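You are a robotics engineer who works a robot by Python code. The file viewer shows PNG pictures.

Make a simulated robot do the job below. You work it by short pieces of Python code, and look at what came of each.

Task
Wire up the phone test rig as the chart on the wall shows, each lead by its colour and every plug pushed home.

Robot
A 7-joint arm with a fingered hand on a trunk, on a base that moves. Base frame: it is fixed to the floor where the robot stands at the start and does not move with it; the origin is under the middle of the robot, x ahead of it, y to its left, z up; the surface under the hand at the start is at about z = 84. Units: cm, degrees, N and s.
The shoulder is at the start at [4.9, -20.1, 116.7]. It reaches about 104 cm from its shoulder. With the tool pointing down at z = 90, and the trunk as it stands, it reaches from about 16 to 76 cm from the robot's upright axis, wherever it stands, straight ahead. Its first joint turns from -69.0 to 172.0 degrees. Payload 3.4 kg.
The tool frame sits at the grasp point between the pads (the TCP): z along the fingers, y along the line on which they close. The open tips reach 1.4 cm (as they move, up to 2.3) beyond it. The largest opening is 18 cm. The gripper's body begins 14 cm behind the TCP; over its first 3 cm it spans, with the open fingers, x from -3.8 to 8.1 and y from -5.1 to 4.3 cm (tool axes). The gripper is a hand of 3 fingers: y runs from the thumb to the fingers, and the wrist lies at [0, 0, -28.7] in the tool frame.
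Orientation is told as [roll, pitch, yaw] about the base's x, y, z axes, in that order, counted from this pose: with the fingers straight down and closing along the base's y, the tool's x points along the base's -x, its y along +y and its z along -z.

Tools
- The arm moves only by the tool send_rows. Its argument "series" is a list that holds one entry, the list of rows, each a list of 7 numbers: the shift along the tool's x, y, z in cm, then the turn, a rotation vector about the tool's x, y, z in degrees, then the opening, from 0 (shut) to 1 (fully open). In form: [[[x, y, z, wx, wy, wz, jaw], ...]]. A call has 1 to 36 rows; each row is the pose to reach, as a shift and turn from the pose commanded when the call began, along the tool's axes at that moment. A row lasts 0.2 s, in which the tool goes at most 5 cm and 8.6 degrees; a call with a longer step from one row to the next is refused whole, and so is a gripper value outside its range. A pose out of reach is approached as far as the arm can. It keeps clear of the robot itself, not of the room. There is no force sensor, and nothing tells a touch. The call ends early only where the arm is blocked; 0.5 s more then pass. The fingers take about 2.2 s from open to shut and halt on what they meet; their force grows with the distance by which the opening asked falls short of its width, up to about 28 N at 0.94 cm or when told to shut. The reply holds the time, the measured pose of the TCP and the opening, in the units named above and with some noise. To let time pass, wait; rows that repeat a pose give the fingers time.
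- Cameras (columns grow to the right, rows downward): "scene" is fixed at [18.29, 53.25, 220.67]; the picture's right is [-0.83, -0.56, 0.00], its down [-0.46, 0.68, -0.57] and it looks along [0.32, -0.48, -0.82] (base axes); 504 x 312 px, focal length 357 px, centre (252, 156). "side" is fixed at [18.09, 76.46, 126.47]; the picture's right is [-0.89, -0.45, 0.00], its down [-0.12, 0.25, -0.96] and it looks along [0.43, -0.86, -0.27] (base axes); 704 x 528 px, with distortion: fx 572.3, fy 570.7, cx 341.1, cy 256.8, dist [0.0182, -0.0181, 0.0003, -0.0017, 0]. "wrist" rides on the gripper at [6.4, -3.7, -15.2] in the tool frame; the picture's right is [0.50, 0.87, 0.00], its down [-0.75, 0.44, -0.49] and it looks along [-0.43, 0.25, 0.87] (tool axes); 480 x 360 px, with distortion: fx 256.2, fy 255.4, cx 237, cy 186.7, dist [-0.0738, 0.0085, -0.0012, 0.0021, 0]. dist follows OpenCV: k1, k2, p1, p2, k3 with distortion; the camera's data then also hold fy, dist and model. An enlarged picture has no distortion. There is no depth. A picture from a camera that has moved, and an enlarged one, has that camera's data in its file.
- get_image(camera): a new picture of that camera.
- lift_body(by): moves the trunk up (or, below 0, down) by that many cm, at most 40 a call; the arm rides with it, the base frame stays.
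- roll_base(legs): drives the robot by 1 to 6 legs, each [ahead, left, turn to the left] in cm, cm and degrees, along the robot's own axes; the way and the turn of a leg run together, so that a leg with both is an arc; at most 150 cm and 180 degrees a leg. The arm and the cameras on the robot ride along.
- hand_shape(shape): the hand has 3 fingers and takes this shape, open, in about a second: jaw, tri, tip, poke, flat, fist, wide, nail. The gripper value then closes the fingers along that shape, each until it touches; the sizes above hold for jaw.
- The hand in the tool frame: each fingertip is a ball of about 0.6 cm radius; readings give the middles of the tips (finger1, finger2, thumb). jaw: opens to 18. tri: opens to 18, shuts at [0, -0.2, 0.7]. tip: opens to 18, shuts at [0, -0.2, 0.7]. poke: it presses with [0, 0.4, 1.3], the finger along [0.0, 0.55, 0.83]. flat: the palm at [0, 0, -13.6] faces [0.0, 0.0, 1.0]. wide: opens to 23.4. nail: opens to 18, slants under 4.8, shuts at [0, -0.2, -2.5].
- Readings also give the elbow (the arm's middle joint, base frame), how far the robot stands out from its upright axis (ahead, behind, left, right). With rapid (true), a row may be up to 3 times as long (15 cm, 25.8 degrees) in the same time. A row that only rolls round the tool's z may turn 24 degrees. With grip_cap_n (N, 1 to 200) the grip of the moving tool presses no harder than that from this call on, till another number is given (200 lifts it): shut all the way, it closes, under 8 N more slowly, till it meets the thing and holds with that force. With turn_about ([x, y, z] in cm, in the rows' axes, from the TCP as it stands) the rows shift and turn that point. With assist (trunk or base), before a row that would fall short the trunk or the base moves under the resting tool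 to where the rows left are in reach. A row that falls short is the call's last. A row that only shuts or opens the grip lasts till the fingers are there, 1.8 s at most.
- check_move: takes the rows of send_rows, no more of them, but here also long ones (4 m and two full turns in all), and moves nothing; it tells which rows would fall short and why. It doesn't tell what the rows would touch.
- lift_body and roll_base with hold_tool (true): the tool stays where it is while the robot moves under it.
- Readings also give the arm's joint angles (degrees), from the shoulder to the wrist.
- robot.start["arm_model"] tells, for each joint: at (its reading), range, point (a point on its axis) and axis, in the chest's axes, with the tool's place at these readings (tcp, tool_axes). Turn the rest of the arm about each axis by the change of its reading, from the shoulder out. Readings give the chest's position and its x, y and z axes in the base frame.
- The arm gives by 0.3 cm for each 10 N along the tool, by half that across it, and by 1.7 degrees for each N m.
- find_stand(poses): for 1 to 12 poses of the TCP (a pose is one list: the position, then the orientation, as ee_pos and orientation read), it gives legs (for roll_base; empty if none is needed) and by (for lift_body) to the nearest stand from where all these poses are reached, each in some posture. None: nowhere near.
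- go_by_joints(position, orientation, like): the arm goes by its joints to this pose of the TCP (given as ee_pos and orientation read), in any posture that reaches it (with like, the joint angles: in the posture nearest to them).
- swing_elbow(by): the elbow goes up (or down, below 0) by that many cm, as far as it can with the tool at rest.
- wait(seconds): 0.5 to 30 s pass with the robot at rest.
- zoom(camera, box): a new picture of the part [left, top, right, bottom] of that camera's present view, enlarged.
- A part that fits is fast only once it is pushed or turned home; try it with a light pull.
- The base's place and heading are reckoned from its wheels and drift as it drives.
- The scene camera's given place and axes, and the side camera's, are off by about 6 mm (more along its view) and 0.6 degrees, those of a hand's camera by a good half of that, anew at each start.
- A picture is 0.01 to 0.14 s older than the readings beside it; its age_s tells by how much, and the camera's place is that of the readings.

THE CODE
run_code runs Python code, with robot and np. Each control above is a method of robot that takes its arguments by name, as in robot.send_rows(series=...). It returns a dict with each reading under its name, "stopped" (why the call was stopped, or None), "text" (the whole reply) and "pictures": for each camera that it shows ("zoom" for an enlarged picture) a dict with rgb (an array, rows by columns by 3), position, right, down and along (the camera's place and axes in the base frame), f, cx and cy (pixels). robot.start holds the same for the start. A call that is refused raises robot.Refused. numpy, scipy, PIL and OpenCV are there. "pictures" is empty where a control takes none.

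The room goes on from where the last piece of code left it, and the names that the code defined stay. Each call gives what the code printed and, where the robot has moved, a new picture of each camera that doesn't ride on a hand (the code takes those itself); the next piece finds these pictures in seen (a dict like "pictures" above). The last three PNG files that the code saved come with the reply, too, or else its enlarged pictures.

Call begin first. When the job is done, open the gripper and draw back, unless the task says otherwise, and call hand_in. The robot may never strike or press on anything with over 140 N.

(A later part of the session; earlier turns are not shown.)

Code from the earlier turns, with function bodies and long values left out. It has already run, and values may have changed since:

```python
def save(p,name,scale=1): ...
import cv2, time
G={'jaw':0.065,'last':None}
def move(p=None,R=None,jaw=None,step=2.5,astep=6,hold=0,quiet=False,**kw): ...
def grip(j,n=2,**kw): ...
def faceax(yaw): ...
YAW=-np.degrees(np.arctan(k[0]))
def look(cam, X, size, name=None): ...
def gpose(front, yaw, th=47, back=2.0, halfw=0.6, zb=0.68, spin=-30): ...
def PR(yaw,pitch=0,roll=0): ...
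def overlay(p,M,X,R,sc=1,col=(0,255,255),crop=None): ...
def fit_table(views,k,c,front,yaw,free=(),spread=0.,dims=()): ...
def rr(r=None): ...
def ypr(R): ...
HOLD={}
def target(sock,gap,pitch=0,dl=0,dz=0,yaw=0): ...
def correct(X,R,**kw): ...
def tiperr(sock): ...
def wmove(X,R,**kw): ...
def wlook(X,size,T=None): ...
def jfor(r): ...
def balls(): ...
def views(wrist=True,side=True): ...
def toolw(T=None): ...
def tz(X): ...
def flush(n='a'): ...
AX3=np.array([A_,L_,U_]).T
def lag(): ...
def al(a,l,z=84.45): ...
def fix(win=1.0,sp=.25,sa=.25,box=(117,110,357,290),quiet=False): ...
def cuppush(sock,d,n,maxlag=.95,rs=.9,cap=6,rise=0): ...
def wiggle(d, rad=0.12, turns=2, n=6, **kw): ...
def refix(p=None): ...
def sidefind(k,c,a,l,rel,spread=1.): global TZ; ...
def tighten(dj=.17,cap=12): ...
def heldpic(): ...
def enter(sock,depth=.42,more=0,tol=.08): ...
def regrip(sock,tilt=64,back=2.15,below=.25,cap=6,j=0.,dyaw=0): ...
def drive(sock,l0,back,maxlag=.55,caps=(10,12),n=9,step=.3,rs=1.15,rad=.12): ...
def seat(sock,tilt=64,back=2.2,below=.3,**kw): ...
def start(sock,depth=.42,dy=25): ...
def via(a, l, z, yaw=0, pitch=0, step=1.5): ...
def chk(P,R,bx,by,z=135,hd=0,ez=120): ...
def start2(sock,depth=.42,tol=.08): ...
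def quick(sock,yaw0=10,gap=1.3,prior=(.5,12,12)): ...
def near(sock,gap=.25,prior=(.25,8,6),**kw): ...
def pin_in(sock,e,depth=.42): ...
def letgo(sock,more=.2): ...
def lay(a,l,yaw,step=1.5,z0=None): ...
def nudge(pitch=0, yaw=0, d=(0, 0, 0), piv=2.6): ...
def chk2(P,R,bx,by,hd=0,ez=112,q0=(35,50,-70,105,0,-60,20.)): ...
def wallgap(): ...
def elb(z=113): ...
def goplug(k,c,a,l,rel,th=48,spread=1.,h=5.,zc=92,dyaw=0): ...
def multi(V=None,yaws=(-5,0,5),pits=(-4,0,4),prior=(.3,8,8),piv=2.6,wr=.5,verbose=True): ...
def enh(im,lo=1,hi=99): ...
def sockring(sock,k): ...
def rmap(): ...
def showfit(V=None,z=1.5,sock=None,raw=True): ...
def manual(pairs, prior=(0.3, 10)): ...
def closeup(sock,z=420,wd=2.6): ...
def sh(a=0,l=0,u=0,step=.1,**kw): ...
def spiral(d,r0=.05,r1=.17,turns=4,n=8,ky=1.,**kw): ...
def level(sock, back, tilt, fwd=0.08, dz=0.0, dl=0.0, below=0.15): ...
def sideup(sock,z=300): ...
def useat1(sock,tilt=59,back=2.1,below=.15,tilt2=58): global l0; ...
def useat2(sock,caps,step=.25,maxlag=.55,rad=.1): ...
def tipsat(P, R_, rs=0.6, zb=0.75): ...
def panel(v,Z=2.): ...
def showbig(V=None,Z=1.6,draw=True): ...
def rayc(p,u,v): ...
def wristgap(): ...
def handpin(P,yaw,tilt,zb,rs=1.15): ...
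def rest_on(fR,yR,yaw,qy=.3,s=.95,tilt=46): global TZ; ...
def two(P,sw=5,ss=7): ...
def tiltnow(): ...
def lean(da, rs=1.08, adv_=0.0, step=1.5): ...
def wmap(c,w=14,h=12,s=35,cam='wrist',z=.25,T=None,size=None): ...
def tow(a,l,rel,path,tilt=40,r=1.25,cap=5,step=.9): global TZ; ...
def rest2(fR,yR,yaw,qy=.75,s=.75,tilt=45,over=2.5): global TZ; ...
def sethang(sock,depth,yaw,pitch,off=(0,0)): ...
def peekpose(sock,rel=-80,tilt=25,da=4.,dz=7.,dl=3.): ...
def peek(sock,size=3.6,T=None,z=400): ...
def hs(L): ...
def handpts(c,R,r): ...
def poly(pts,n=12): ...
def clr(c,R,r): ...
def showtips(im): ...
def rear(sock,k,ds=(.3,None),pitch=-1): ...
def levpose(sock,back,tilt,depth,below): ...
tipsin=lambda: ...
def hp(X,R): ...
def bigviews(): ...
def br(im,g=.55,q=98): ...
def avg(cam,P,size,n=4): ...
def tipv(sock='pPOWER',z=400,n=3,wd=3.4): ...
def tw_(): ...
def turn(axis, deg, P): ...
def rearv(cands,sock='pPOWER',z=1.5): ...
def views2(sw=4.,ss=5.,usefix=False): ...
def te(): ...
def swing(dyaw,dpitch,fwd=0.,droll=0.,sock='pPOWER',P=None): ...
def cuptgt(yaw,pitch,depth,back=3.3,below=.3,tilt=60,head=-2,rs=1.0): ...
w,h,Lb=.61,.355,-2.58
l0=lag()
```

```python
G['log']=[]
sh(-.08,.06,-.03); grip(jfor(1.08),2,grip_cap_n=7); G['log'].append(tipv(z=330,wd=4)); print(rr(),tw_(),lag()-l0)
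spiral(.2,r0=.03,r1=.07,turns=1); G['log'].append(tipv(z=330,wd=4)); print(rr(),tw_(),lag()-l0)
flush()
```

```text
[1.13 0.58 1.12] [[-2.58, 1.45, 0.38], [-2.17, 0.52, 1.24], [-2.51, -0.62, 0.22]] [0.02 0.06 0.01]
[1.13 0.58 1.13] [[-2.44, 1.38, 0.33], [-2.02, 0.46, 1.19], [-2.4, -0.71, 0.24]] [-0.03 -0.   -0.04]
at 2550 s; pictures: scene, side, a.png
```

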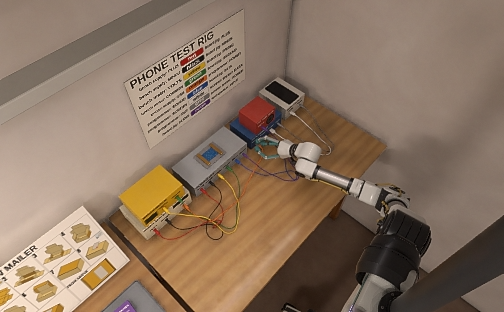

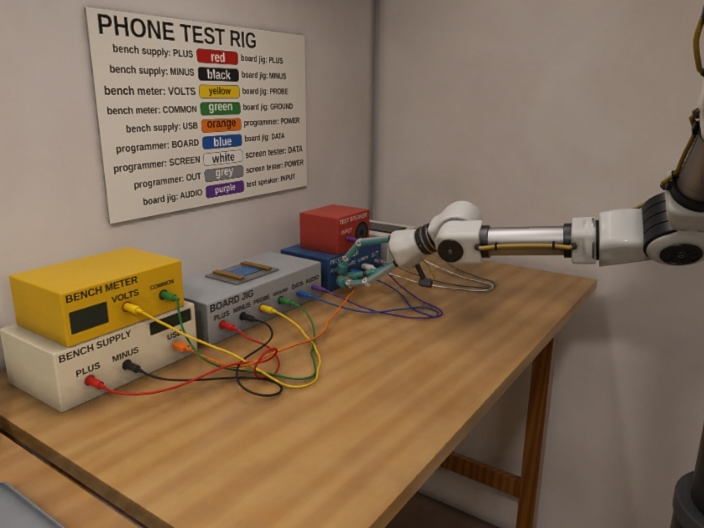

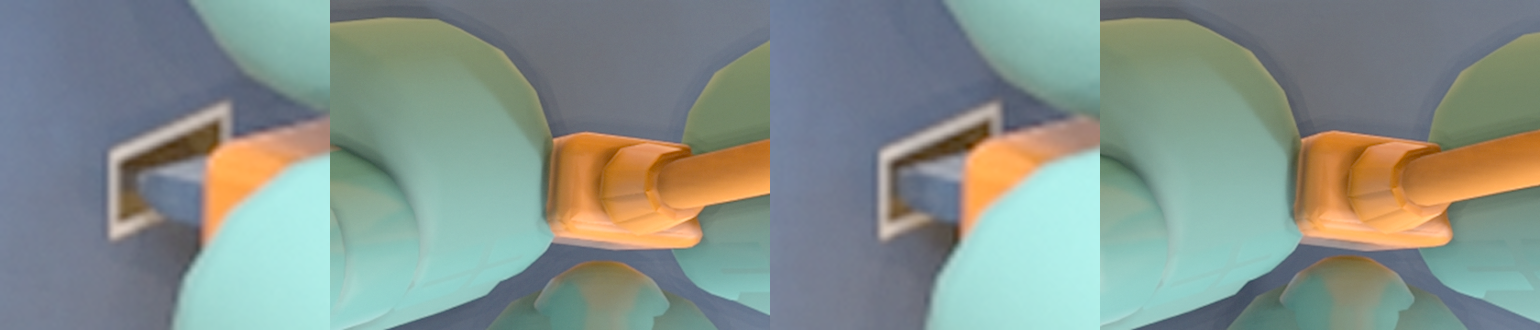

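```python
G['log']=[]
swing(2,4.5,fwd=.06,droll=-3)
G['log'].append(tipv(z=330,wd=4)); print(rr(),tw_(),lag()-l0)
wiggle(.2,rad=.06,turns=1); G['log'].append(tipv(z=330,wd=4)); print(rr(),tw_(),lag()-l0,tiltnow())
flush()
```

```text
new tilt 64.9 shift [-0.02 -0.05 -0.24] {'aud': 4.6, 'purL': 4.5, 'blC': 9.3, 'blL': 2.7, 'blA': 0.7, 'blR': 0.9, 'purR': -0.5, 'panel': 0.5}
[1.13 0.58 1.13] [[-2.44, 1.33, 0.1], [-2.06, 0.47, 1.04], [-2.33, -0.76, 0.11]] [-0.03  0.02 -0.  ]
[1.05 0.6  1.04] [[-2.13, 1.2, -0.06], [-1.76, 0.34, 1.01], [-1.95, -0.7, 0.07]] [ 0.06  0.01 -0.07] 64.75401638336398
at 2554 s; pictures: scene, side, a.png
```

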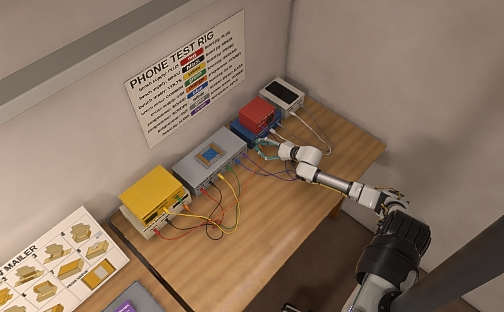

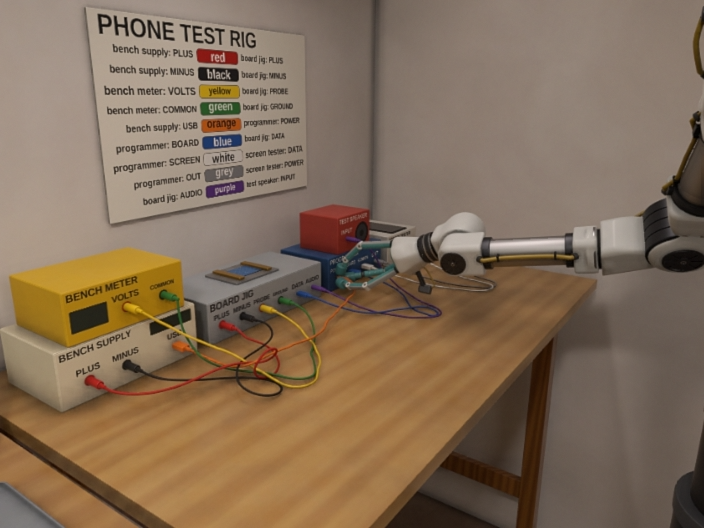

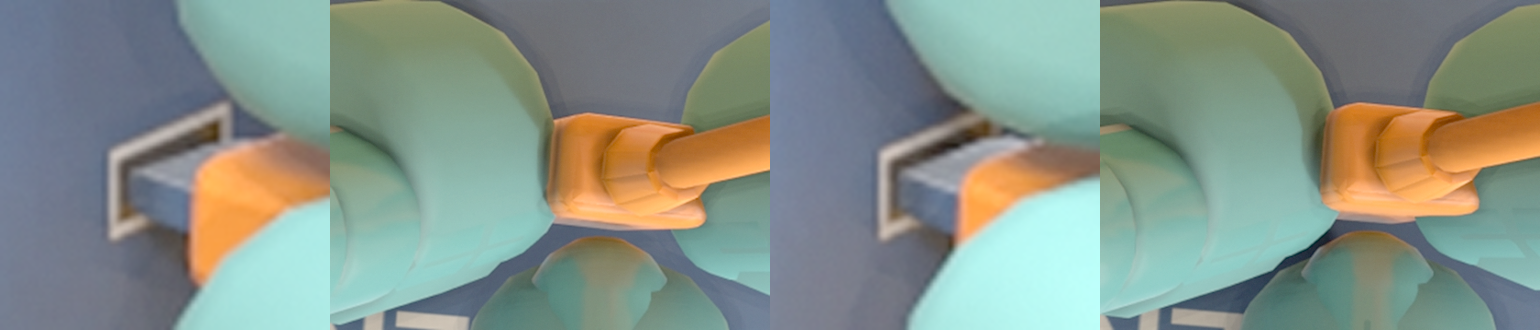

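```python
G['log']=[]
sh(.3,-.05,0,step=.15,grip_cap_n=9); G['log'].append(tipv(z=330,wd=4)); print(rr(),tw_(),lag()-l0)
flush()
```

```text
[0.95 0.84 1.04] [[-1.78, 1.07, -0.09], [-1.31, 0.3, 1.18], [-1.72, -0.73, 0.08]] [-0.01  0.02 -0.07]
at 2555 s; pictures: scene, side, a.png
```

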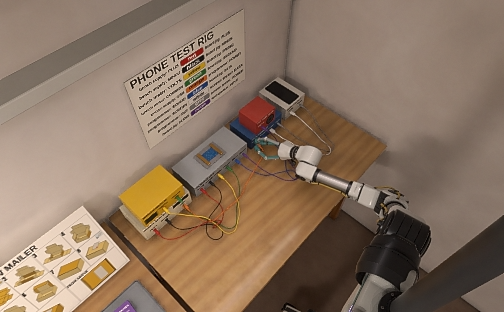

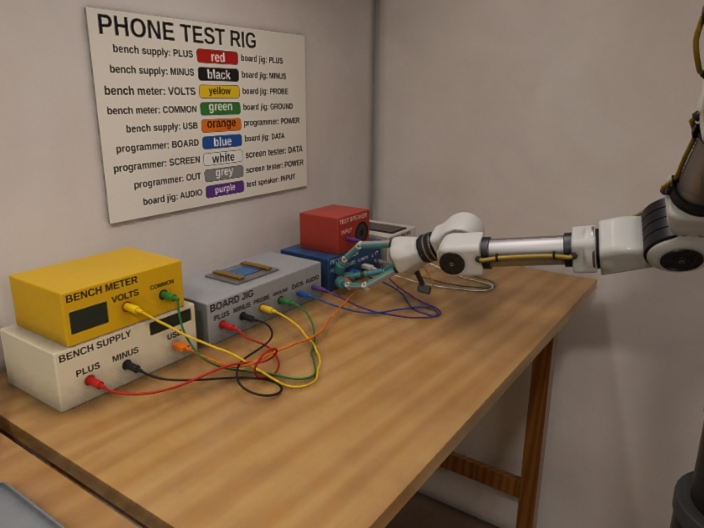

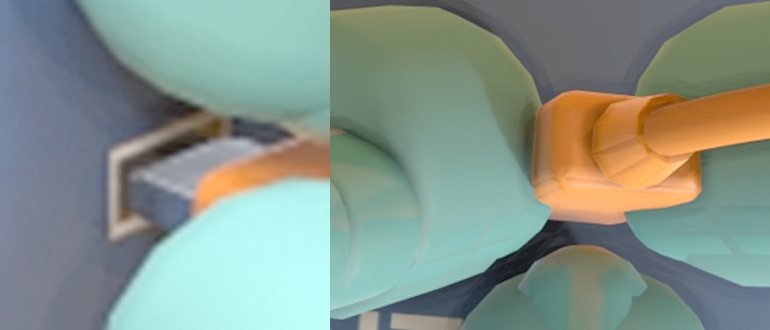

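```python
G['log']=[]
sh(-1.2,.2,0,step=.3,grip_cap_n=5); G['Tn']=G['T']
wmove(*handpin(al(72,-19.5),YAW-12,56,2.6,rs=1.1),step=.8,astep=3,quiet=True)
wmove(*handpin(al(65,-20.5),YAW-38,52,2.3,rs=1.1),step=1.,astep=4,quiet=True)
PQ=al(61.2,-22.2)
wmove(*handpin(PQ,YAW-56,50,2.2,rs=1.1),step=.8,astep=4,quiet=True); print(rr(),balls(),G['last']['elbow'])
Pw=PQ.copy(); Pw[2]=tz(PQ)+1.3
G['log']=[cv2.resize(two(Pw,6,9),None,fx=1.3,fy=1.3),br(wmap((61,-21.5),w=10,h=10,s=39,cam='wrist',z=.2,size=10),.8)]; flush()
```

```text
[0.95 0.84 1.04] [2.11 3.16 2.15] [15.28, 2.67, 96.76]
at 2562 s; pictures: scene, side, a.png
```

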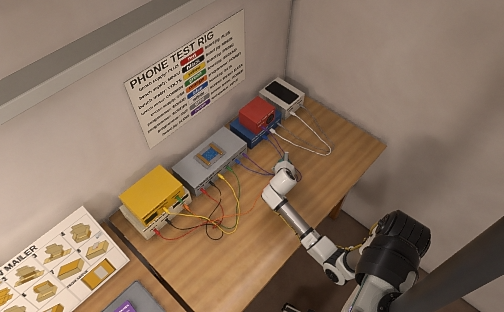

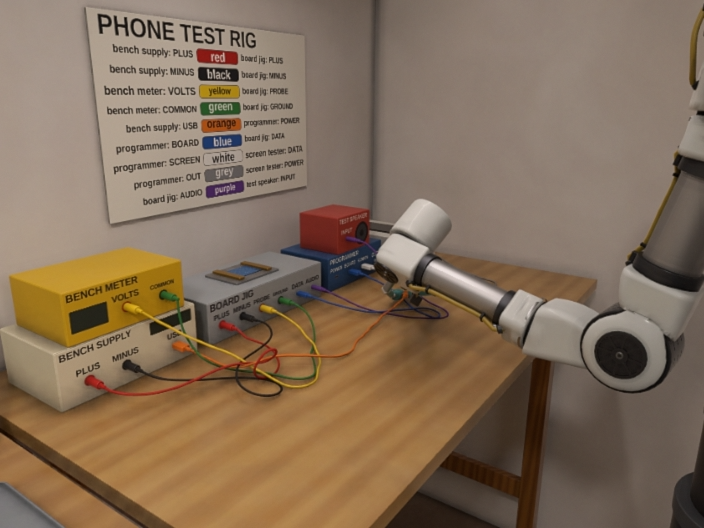

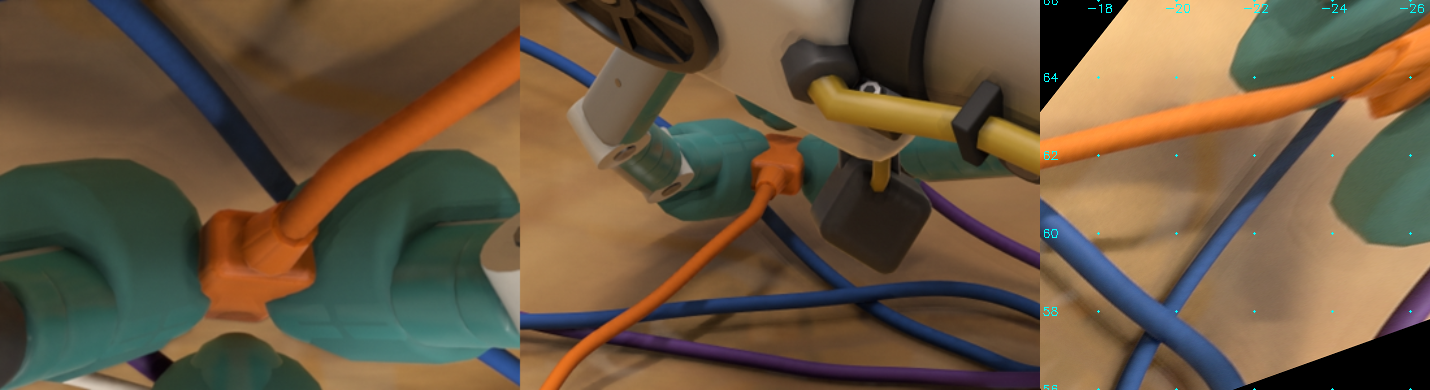

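```python
G['log']=[]
PQ=al(61.05,-22.4); TZ=tz(PQ)
wmove(*handpin(PQ,YAW-56,52,1.6,rs=1.0),step=.3,quiet=True)
wmove(*handpin(PQ,YAW-56,52,1.2,rs=1.0),step=.15,quiet=True); print(rr(),balls()); Pw=PQ.copy(); Pw[2]=TZ+.8
G['log'].append(two(Pw,6,9))
grip(jfor(1.75),3,grip_cap_n=200); print(rr(),balls()); G['log'].append(two(Pw,6,9))
move(G['p']+[0,0,2.5],step=.5,quiet=True)
f=al(61.5,-23.4); f[2]=TZ+.375; mid=f-faceax(YAW-66)[0]*1.4
V=[wlook(mid,6,G['T']),look('side',mid,8)]
X,yw,R,sc,ex,M=fit_table(V,'C','orange',f,YAW-66,free=('pitch','z','roll'),spread=.5)
print(X@AX3,X[2]-TZ,yw-YAW,ypr(R),sc,'axis at 2.1',(X-R[:,0]*2.1)[2]-TZ); fO,yO,RO=X.copy(),yw,R.copy()
G['log']+=[overlay(v,M,X,R,1,crop=(520,420)) for v in V]; flush()
```

```text
[0.95 0.84 1.04] [1.1  2.17 1.13]
[1.76 1.65 1.8 ] [0.77 2.86 0.75]
[ 61.77 -24.4   84.09] 0.18073572013388173 -76.7063351934833 [-85.28  -2.88   2.27] 0.8247877030129633 axis at 2.1 0.28640685994494675
at 2567 s; pictures: scene, side, a.png
```

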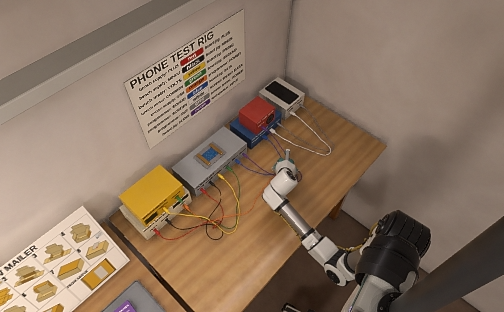

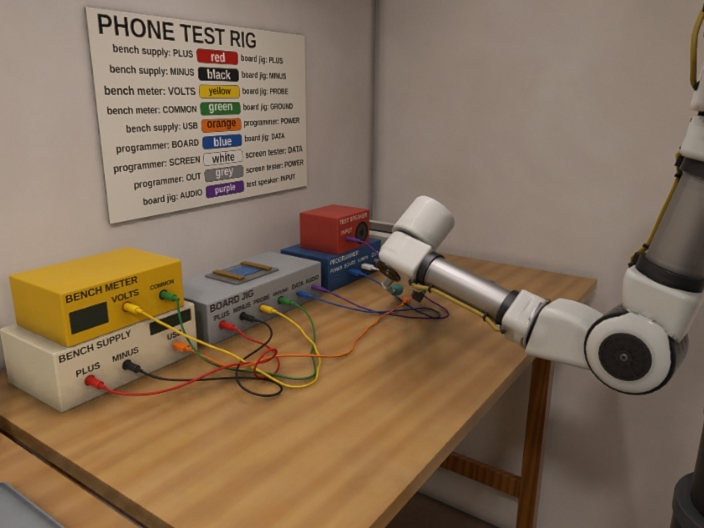

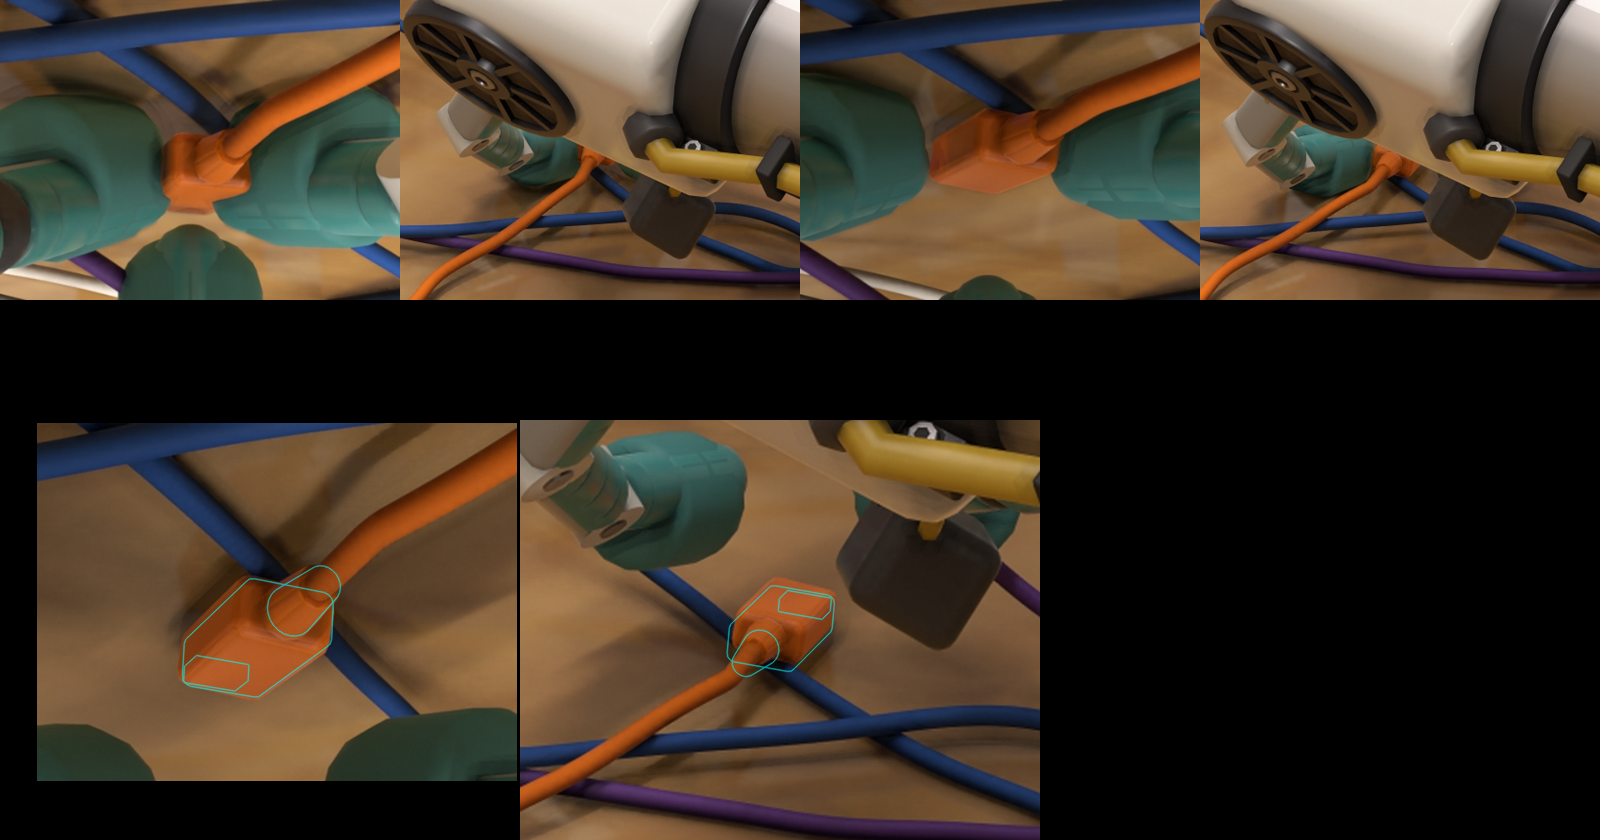

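```python
Pm=al(61.2,-22.5)
wmove(*handpin(Pm-faceax(YAW-20)[0]*1.,YAW-20,45,4.2,rs=1.7),step=1,astep=5,quiet=True)
T=fix(quiet=True,box=(60,150,420,360))[0]; print(G['nfix'],(toolw(T)[0]-toolw(G['T'])[0])@AX3)
if G['nfix']<6: T=G['T']
mid=Pm.copy(); mid[2]=TZ+.6
V=[wlook(mid,7,T),look('side',mid,8)]
f=al(61.6,-23.8); f[2]=TZ+.375
X,yw,R,sc,ex,M=fit_table(V,'C','orange',f,YAW-77,free=('pitch','z','roll'),spread=.5)
print(X@AX3,X[2]-TZ,yw-YAW,ypr(R),sc,'axis at 2.1',(X-R[:,0]*2.1)[2]-TZ); fO,yO,RO=X.copy(),yw,R.copy()
save(hs([overlay(v,M,X,R,1,crop=(520,420)) for v in V]+[br(wmap((61,-22),w=9,h=9,s=46,z=.2,T=T,size=10),.8)]),'a.png')
```

```text
28 [-0.01 -0.06  0.18]
[ 61.34 -23.59  84.5 ] 0.5926475779614719 -74.05859208974904 [-82.63  -6.19   8.03] 0.8251955480911279 axis at 2.1 0.8191757958842487
at 2569 s; pictures: scene, side, a.png
```

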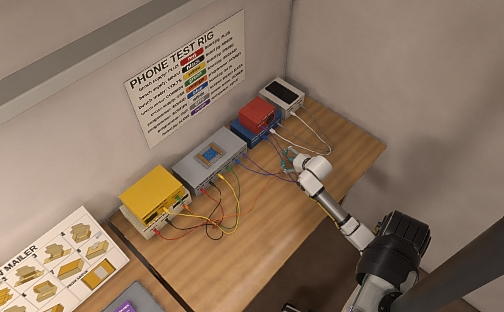

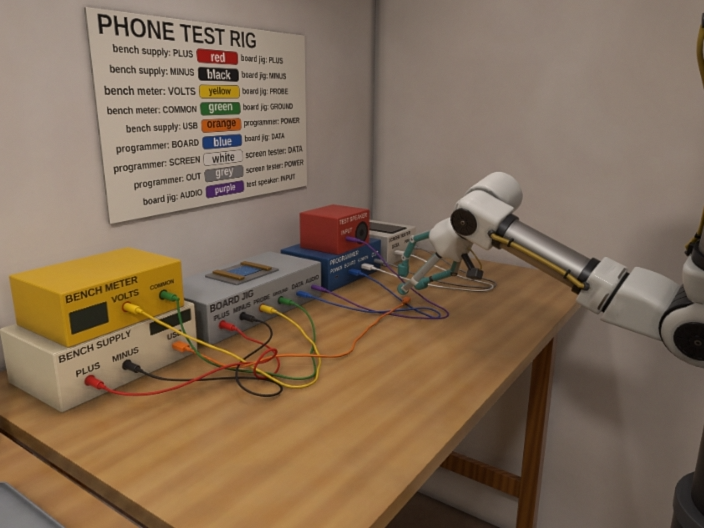

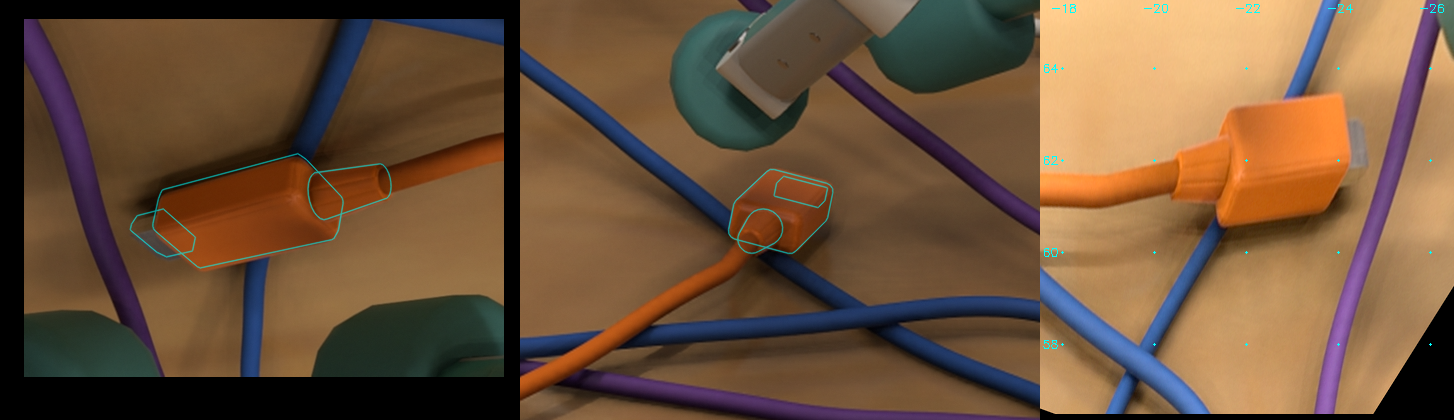

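```python
G['log']=[]
Pn=fO-RO[:,0]*2.1; yh=YAW-75; f2=Pn+faceax(yh)[0]*2.1; f2[2]=TZ+.375
ro=1.75; zb=.6+(ro-1.42)/2*np.sin(np.radians(48))
gp,gR=gpose(f2,yh,th=48,back=2.1,halfw=.63,zb=zb)
wmove(gp+[0,0,3.8],gR,step=1,astep=5,quiet=True); print(G['last']['elbow'],G['last']['joint angles'],np.array(G['last']['ee_pos'])-G['p'])
r=wmove(gp+[0,0,1.6],gR,quiet=True,step=.5)
V=[wlook(fO-RO[:,0]*1.5,6,G['T'])]; tw=toolw(G['T'])[0]
X,yw,R,sc,ex,M=fit_table(V,'C','orange',np.r_[fO[:2],TZ+.375],yO,free=('pitch','roll'))
a_,l_,_=faceax(yh); d=(X-R[:,0]*2.1)-Pn; e=tw-gp; print('lateral',(d-e)@l_,'axial',d@a_,yw-YAW,sc,e@AX3)
G['log']=[overlay(V[0],M,X,R,1,crop=(400,300)),two(Pn,6,9)]; flush()
```

```text
[22.13, 3.71, 99.29] [18.8, -2.4, 13.8, 85.6, -51.9, -83.8, 7.3] [-0.09 -0.2  -0.13]
lateral 0.17170542482901835 axial -0.14906205215766993 -71.82984390778823 0.4191311230502169 [-0.17 -0.1   1.58]
at 2574 s; pictures: scene, side, a.png
```

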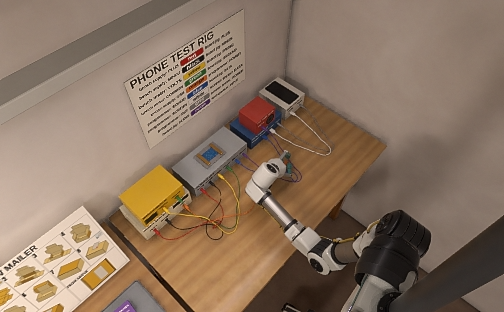

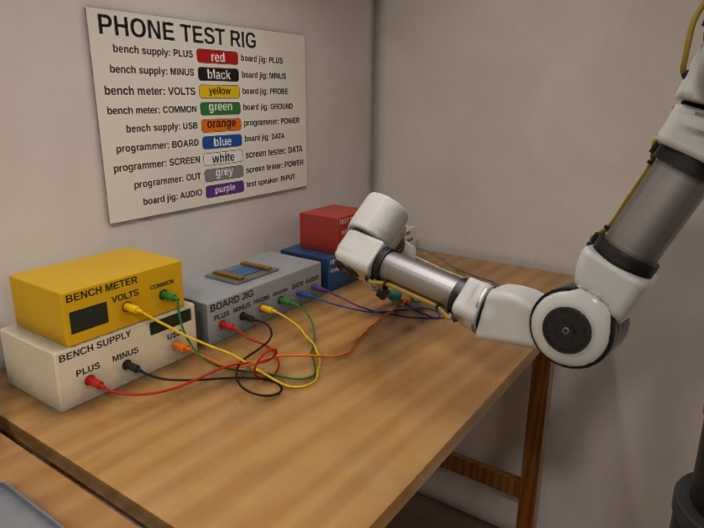

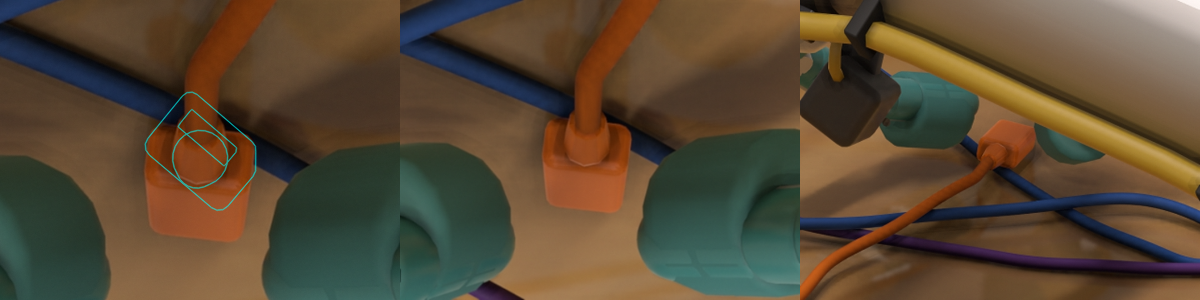

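```python
G['log']=[]
gp=gp+l_*.13
wmove(gp+[0,0,.6],gR,quiet=True,step=.3)
r=wmove(gp+[0,0,-.38],gR,quiet=True,step=.2); print(np.array(r['ee_pos'])-G['p'],balls(),rr()); G['log'].append(two(Pn,5,9))
grip(jfor(1.24),3,grip_cap_n=5); print(rr(),balls()); G['log'].append(two(Pn,5,9))
flush()
```

```text
[-0.18 -0.19  0.31] [0.66 2.5  0.58] [1.8  1.65 1.66]
[1.35 0.59 1.08] [0.66 1.66 0.72]
at 2578 s; pictures: scene, side, a.png
```

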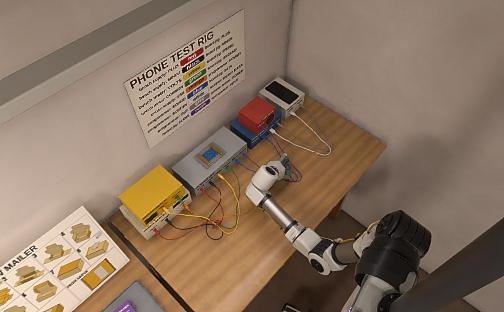

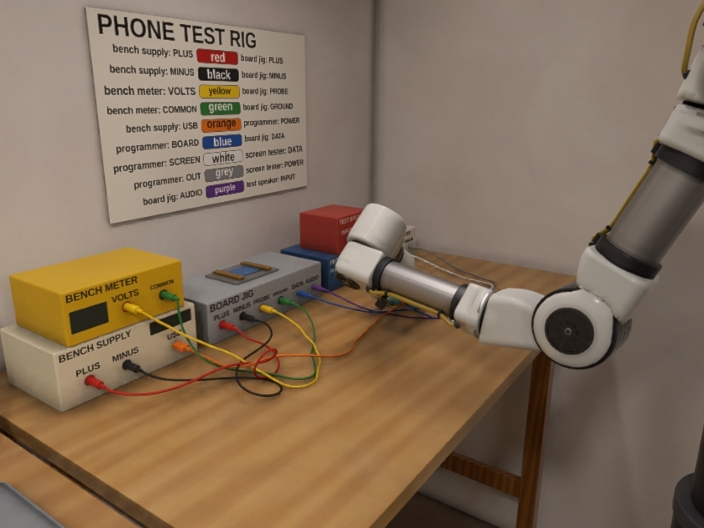

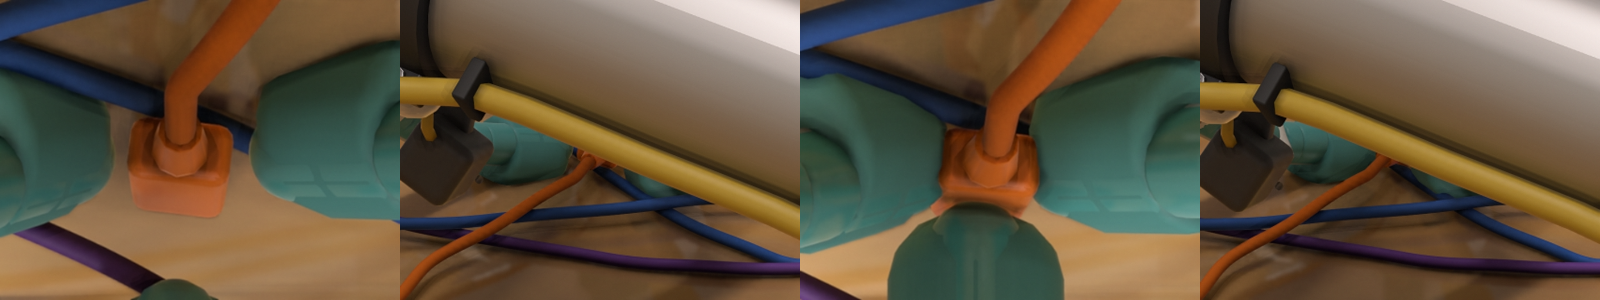

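```python
G['log']=[]
HOLD.update(k='C',c='orange'); Xh=fO+[0,0,.03]; Rp=PR(YAW-77,-7,3); pH=G['T'][0]@np.array(G['last']['ee_pos'])+G['T'][1]; RH=G['T'][0]@G['R']
t=np.array(G['last']['fingertips']); m=pH+RH@(t[0]+t[2])/2; Xh=m+Rp[:,0]*2.0+Rp[:,2]*.12
HOLD.update(X=RH.T@(Xh-pH),R=RH.T@Rp)
move(G['p']+[0,0,.8],step=.2,quiet=True); move(G['p']+[0,0,1.5],step=.5,quiet=True); print(rr())
G['log'].append(cv2.resize(wlook(m+[0,0,2],4.5,G['T'])['rgb'],(400,300)))
via(64,-20.5,87.3,yaw=-55,pitch=-5,step=1.2); via(68.5,-18.5,88,yaw=-28,pitch=-3,step=1.2); via(74.3,-19.8,87.4,yaw=-7,step=1.)
V=views2(usefix=True); tipsin(); print(ypr(G['plug'][1])-[YAW,0,0],G['last']['elbow'],tiltnow())
G['log']=[showbig(V,Z=1.5)]+G['log']; flush()
```

```text
[1.37 0.93 1.21]
via 64 -20.5 87.3 [1.37 0.93 1.21]
via 68.5 -18.5 88 [1.4  0.93 1.1 ]
via 74.3 -19.8 87.4 [1.4  0.93 1.1 ]
[[-2.09, 1.12, -0.21], [-1.41, 0.04, 1.19], [-2.05, -1.13, -0.05]]
[-7.04  0.75 -0.24] [10.17, -14.98, 100.61] 54.9561758638779
at 2586 s; pictures: scene, side, a.png
```

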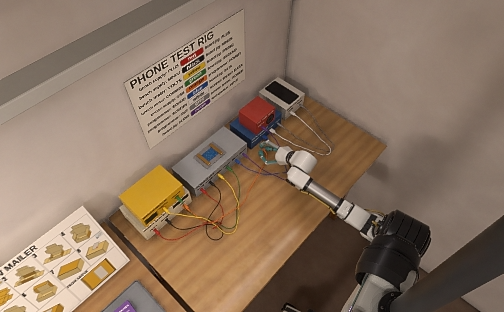

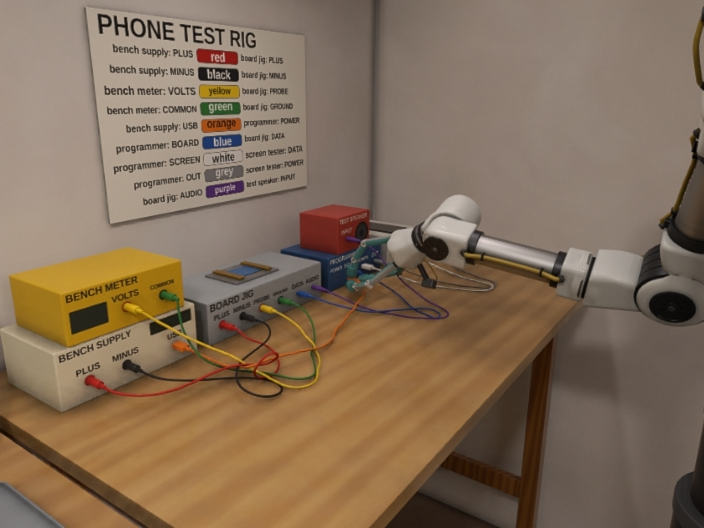

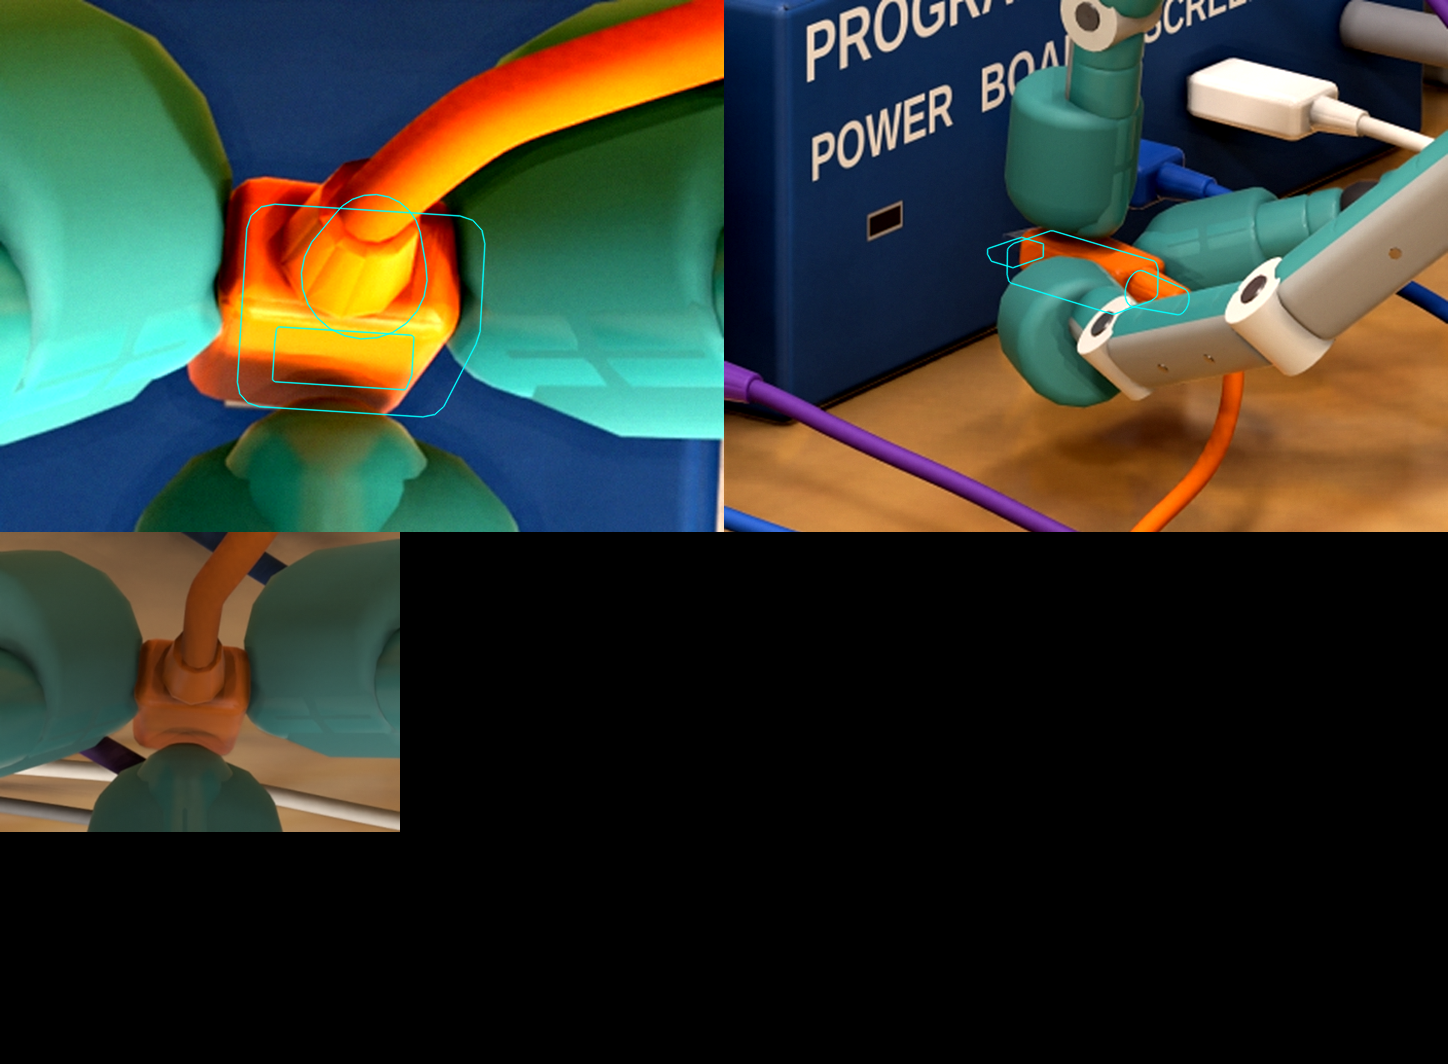

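```python
manual([((Lb,-w,h),(225,303)),((Lb,w,h),(455,326)),((Lb,-w,-h),(238,181)),((-.02,-w,h),(192,388)),((-.02,w,h),(390,409)),((.66,.39,0),(1004,238)),((-.02,w,h),(1022,236)),((Lb,-w,h),(1164,266))],prior=(.3,8))
tipsin()
correct(*target('pPOWER',.6,pitch=1,yaw=-1),step=.3,astep=2)
V=views(); G['V']=V; print(tiperr('pPOWER'),tiltnow(),clr(*toolw(G['Tn']),1.2))
save(showfit(z=1.8,sock='pPOWER'),'a.png')
```

```text
manual [-0.04 -0.15 -0.08 -3.41 -5.41  1.1 ] rms 0.047 ypr [-12.48   4.12   1.1 ]
[[-2.17, 1.25, -0.14], [-1.32, 0.28, 1.23], [-1.91, -0.98, 0.05]]
  tip depth,left,up [-0.55 -0.08  0.22] r [1.36 1.15 1.28]
[-0.55 -0.08  0.22] 51.75523271042184 {'aud': 5.0, 'purL': 4.7, 'blC': 9.5, 'blL': 5.3, 'blA': 1.2, 'blR': 1.3, 'purR': -0.7, 'panel': 0.8}
at 2589 s; pictures: scene, side, a.png
```

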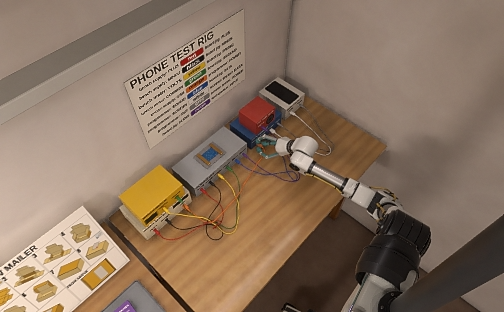

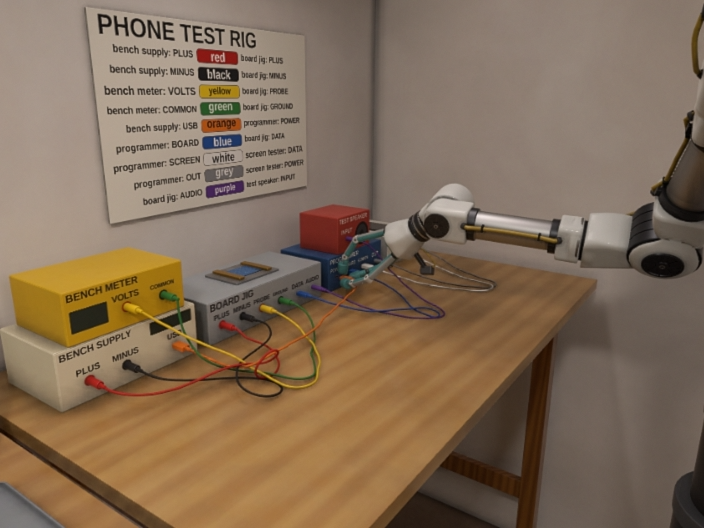

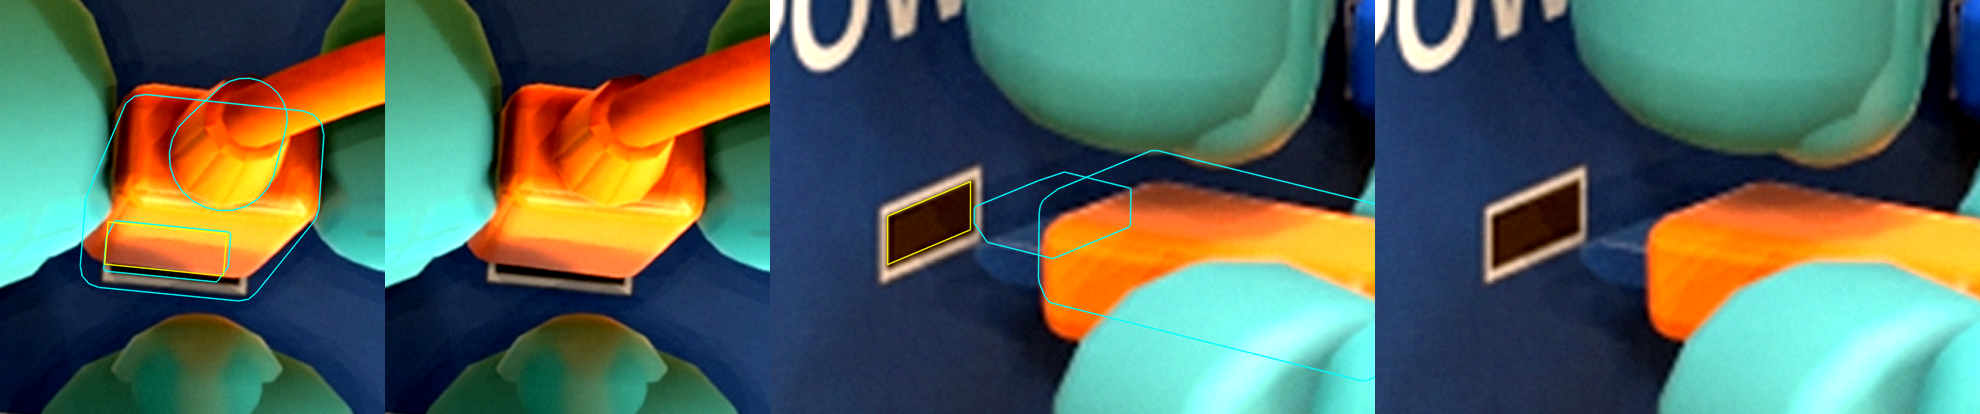

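```python
manual([((Lb,-w,h),(501,200)),((Lb,w,h),(703,214)),((Lb,-w,-h),(517,87)),((-.02,-w,h),(469,256)),((-.02,w,h),(632,275)),((.66,.39,0),(1583,258)),((-.02,w,h),(1652,224)),((-.02,w,-h),(1652,333))],prior=(.3,8))
tipsin(); print(tiperr('pPOWER'))
grip(0.,2,grip_cap_n=6); print(rr())
V=views(); G['V']=V
save(showfit(z=1.8,sock='pPOWER'),'a.png')
```

```text
manual [-0.06 -0.01 -0.07  3.71 -0.48 -0.37] rms 0.021 ypr [-1.61 -2.84 -0.64]
[[-2.11, 1.21, -0.09], [-1.1, 0.17, 1.47], [-1.72, -1.13, -0.01]]
  tip depth,left,up [-0.62 -0.11 -0.02] r [1.36 1.15 1.28]
[-0.62 -0.11 -0.02]
[1.35 0.69 1.09]
at 2589 s; pictures: scene, side, a.png
```

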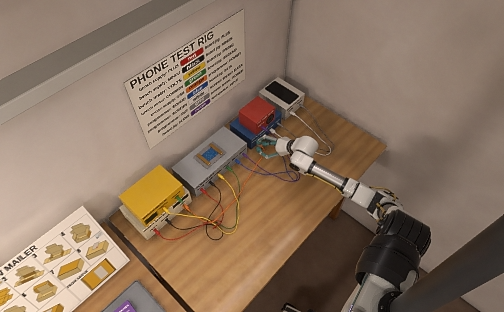

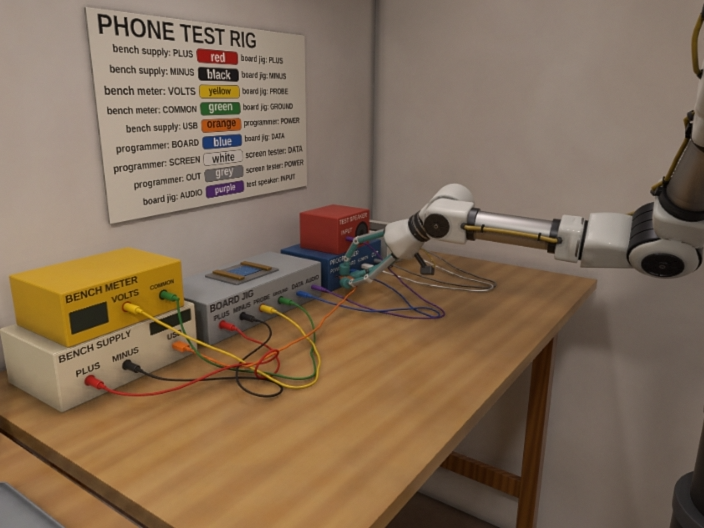

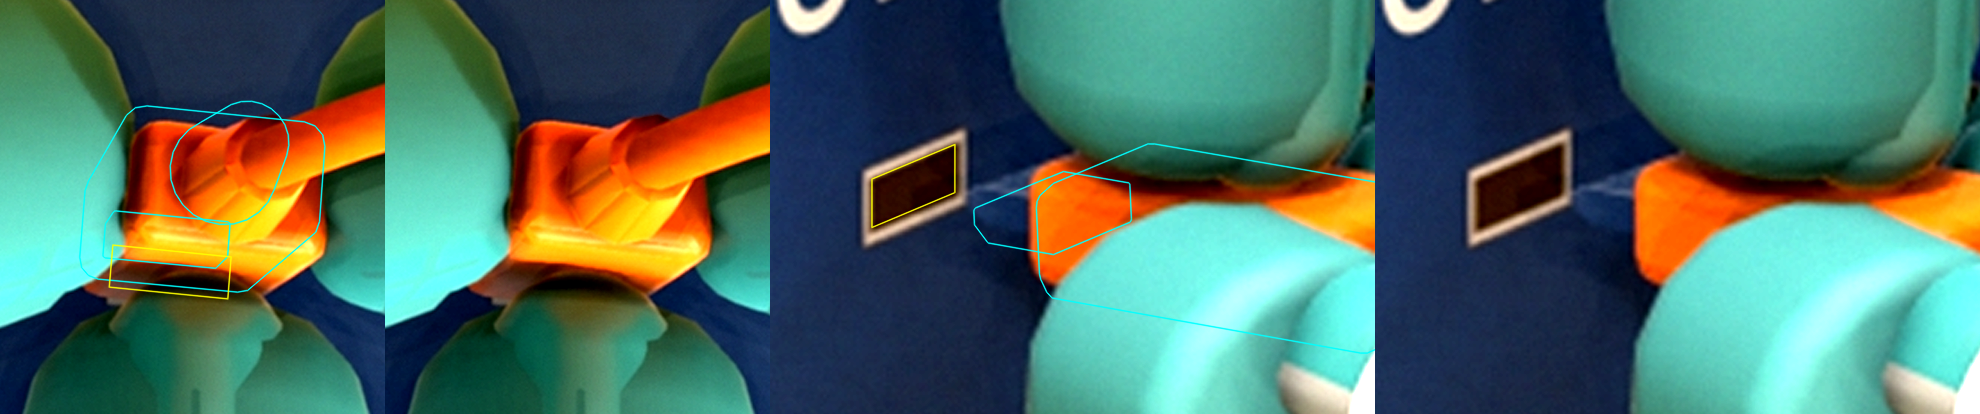

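```python
G['log']=[]
manual([((Lb,-w,h),(511,243)),((Lb,w,h),(708,255)),((Lb,-w,-h),(521,123)),((-.02,-w,h),(471,290)),((.66,.39,0),(1572,199)),((-.02,w,h),(1641,168)),((-.02,w,-h),(1639,277))],prior=(.3,6))
tipsin(); print(tiperr('pPOWER'))
correct(*target('pPOWER',.2,pitch=0,yaw=-1,dl=.1,dz=.0),step=.15,astep=2)
G['log'].append(tipv(z=400,wd=4)); nudge(); print(tiperr('pPOWER'),tw_(),lag(),tiltnow())
flush()
```

```text
manual [-0.04  0.05  0.13 -0.27 -0.01  0.48] rms 0.017 ypr [-1.58 -2.59 -0.17]
[[-2.02, 1.22, -0.1], [-1.27, 0.09, 0.94], [-1.77, -0.99, -0.04]]
  tip depth,left,up [-0.65 -0.1   0.1 ] r [1.35 0.69 1.09]
[-0.65 -0.1   0.1 ]
  tip depth,left,up [-0.17  0.13 -0.  ] r [1.3  0.55 1.09]
[-0.17  0.13 -0.  ] [[-2.79, 1.39, -0.03], [-2.32, 0.22, 0.93], [-2.62, -0.81, -0.04]] [-0.06  0.    0.18] 54.35449528224491
at 2591 s; pictures: scene, side, a.png
```

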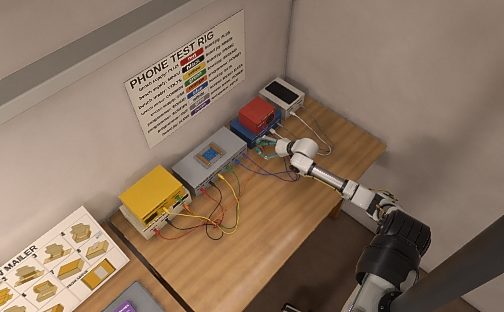

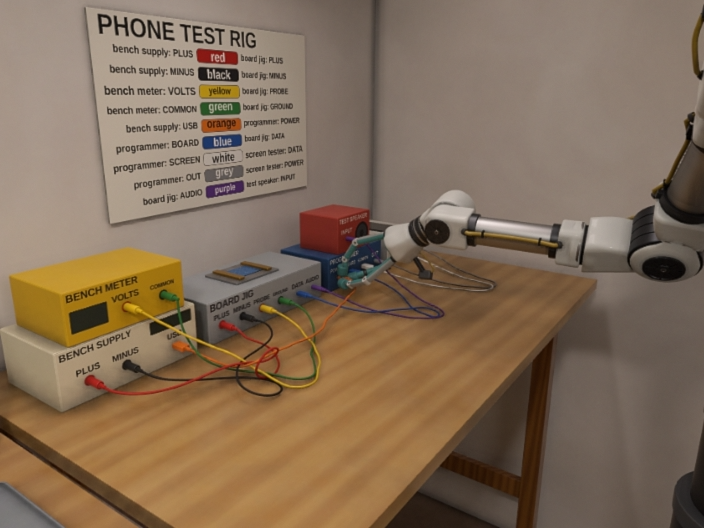

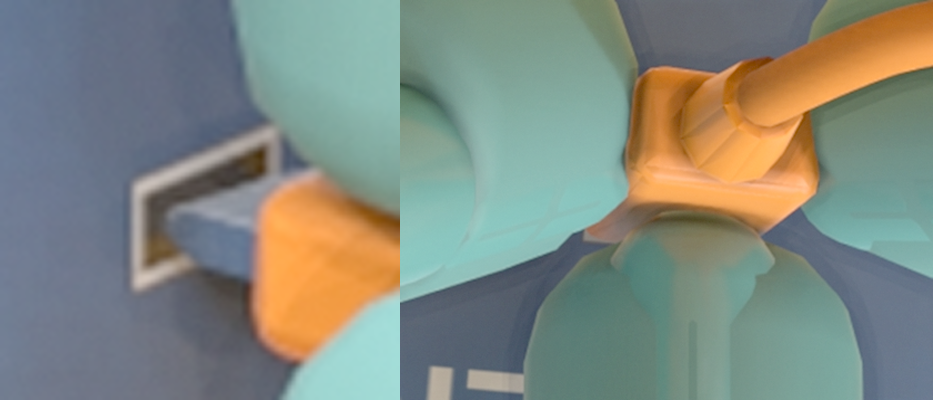

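```python
G['log']=[]; l0=lag()
sh(.42,-.03,-.03,step=.14,grip_cap_n=7); G['log'].append(tipv(z=400,wd=4)); nudge(); print(tiperr('pPOWER'),tw_(),lag()-l0)
flush()
```

```text
tip depth,left,up [ 0.08  0.02 -0.07] r [1.34 0.5  0.93]
[ 0.08  0.02 -0.07] [[-2.63, 1.24, -0.22], [-2.15, 0.1, 0.85], [-2.47, -0.78, -0.0]] [-0.18 -0.09 -0.05]
at 2592 s; pictures: scene, side, a.png
```

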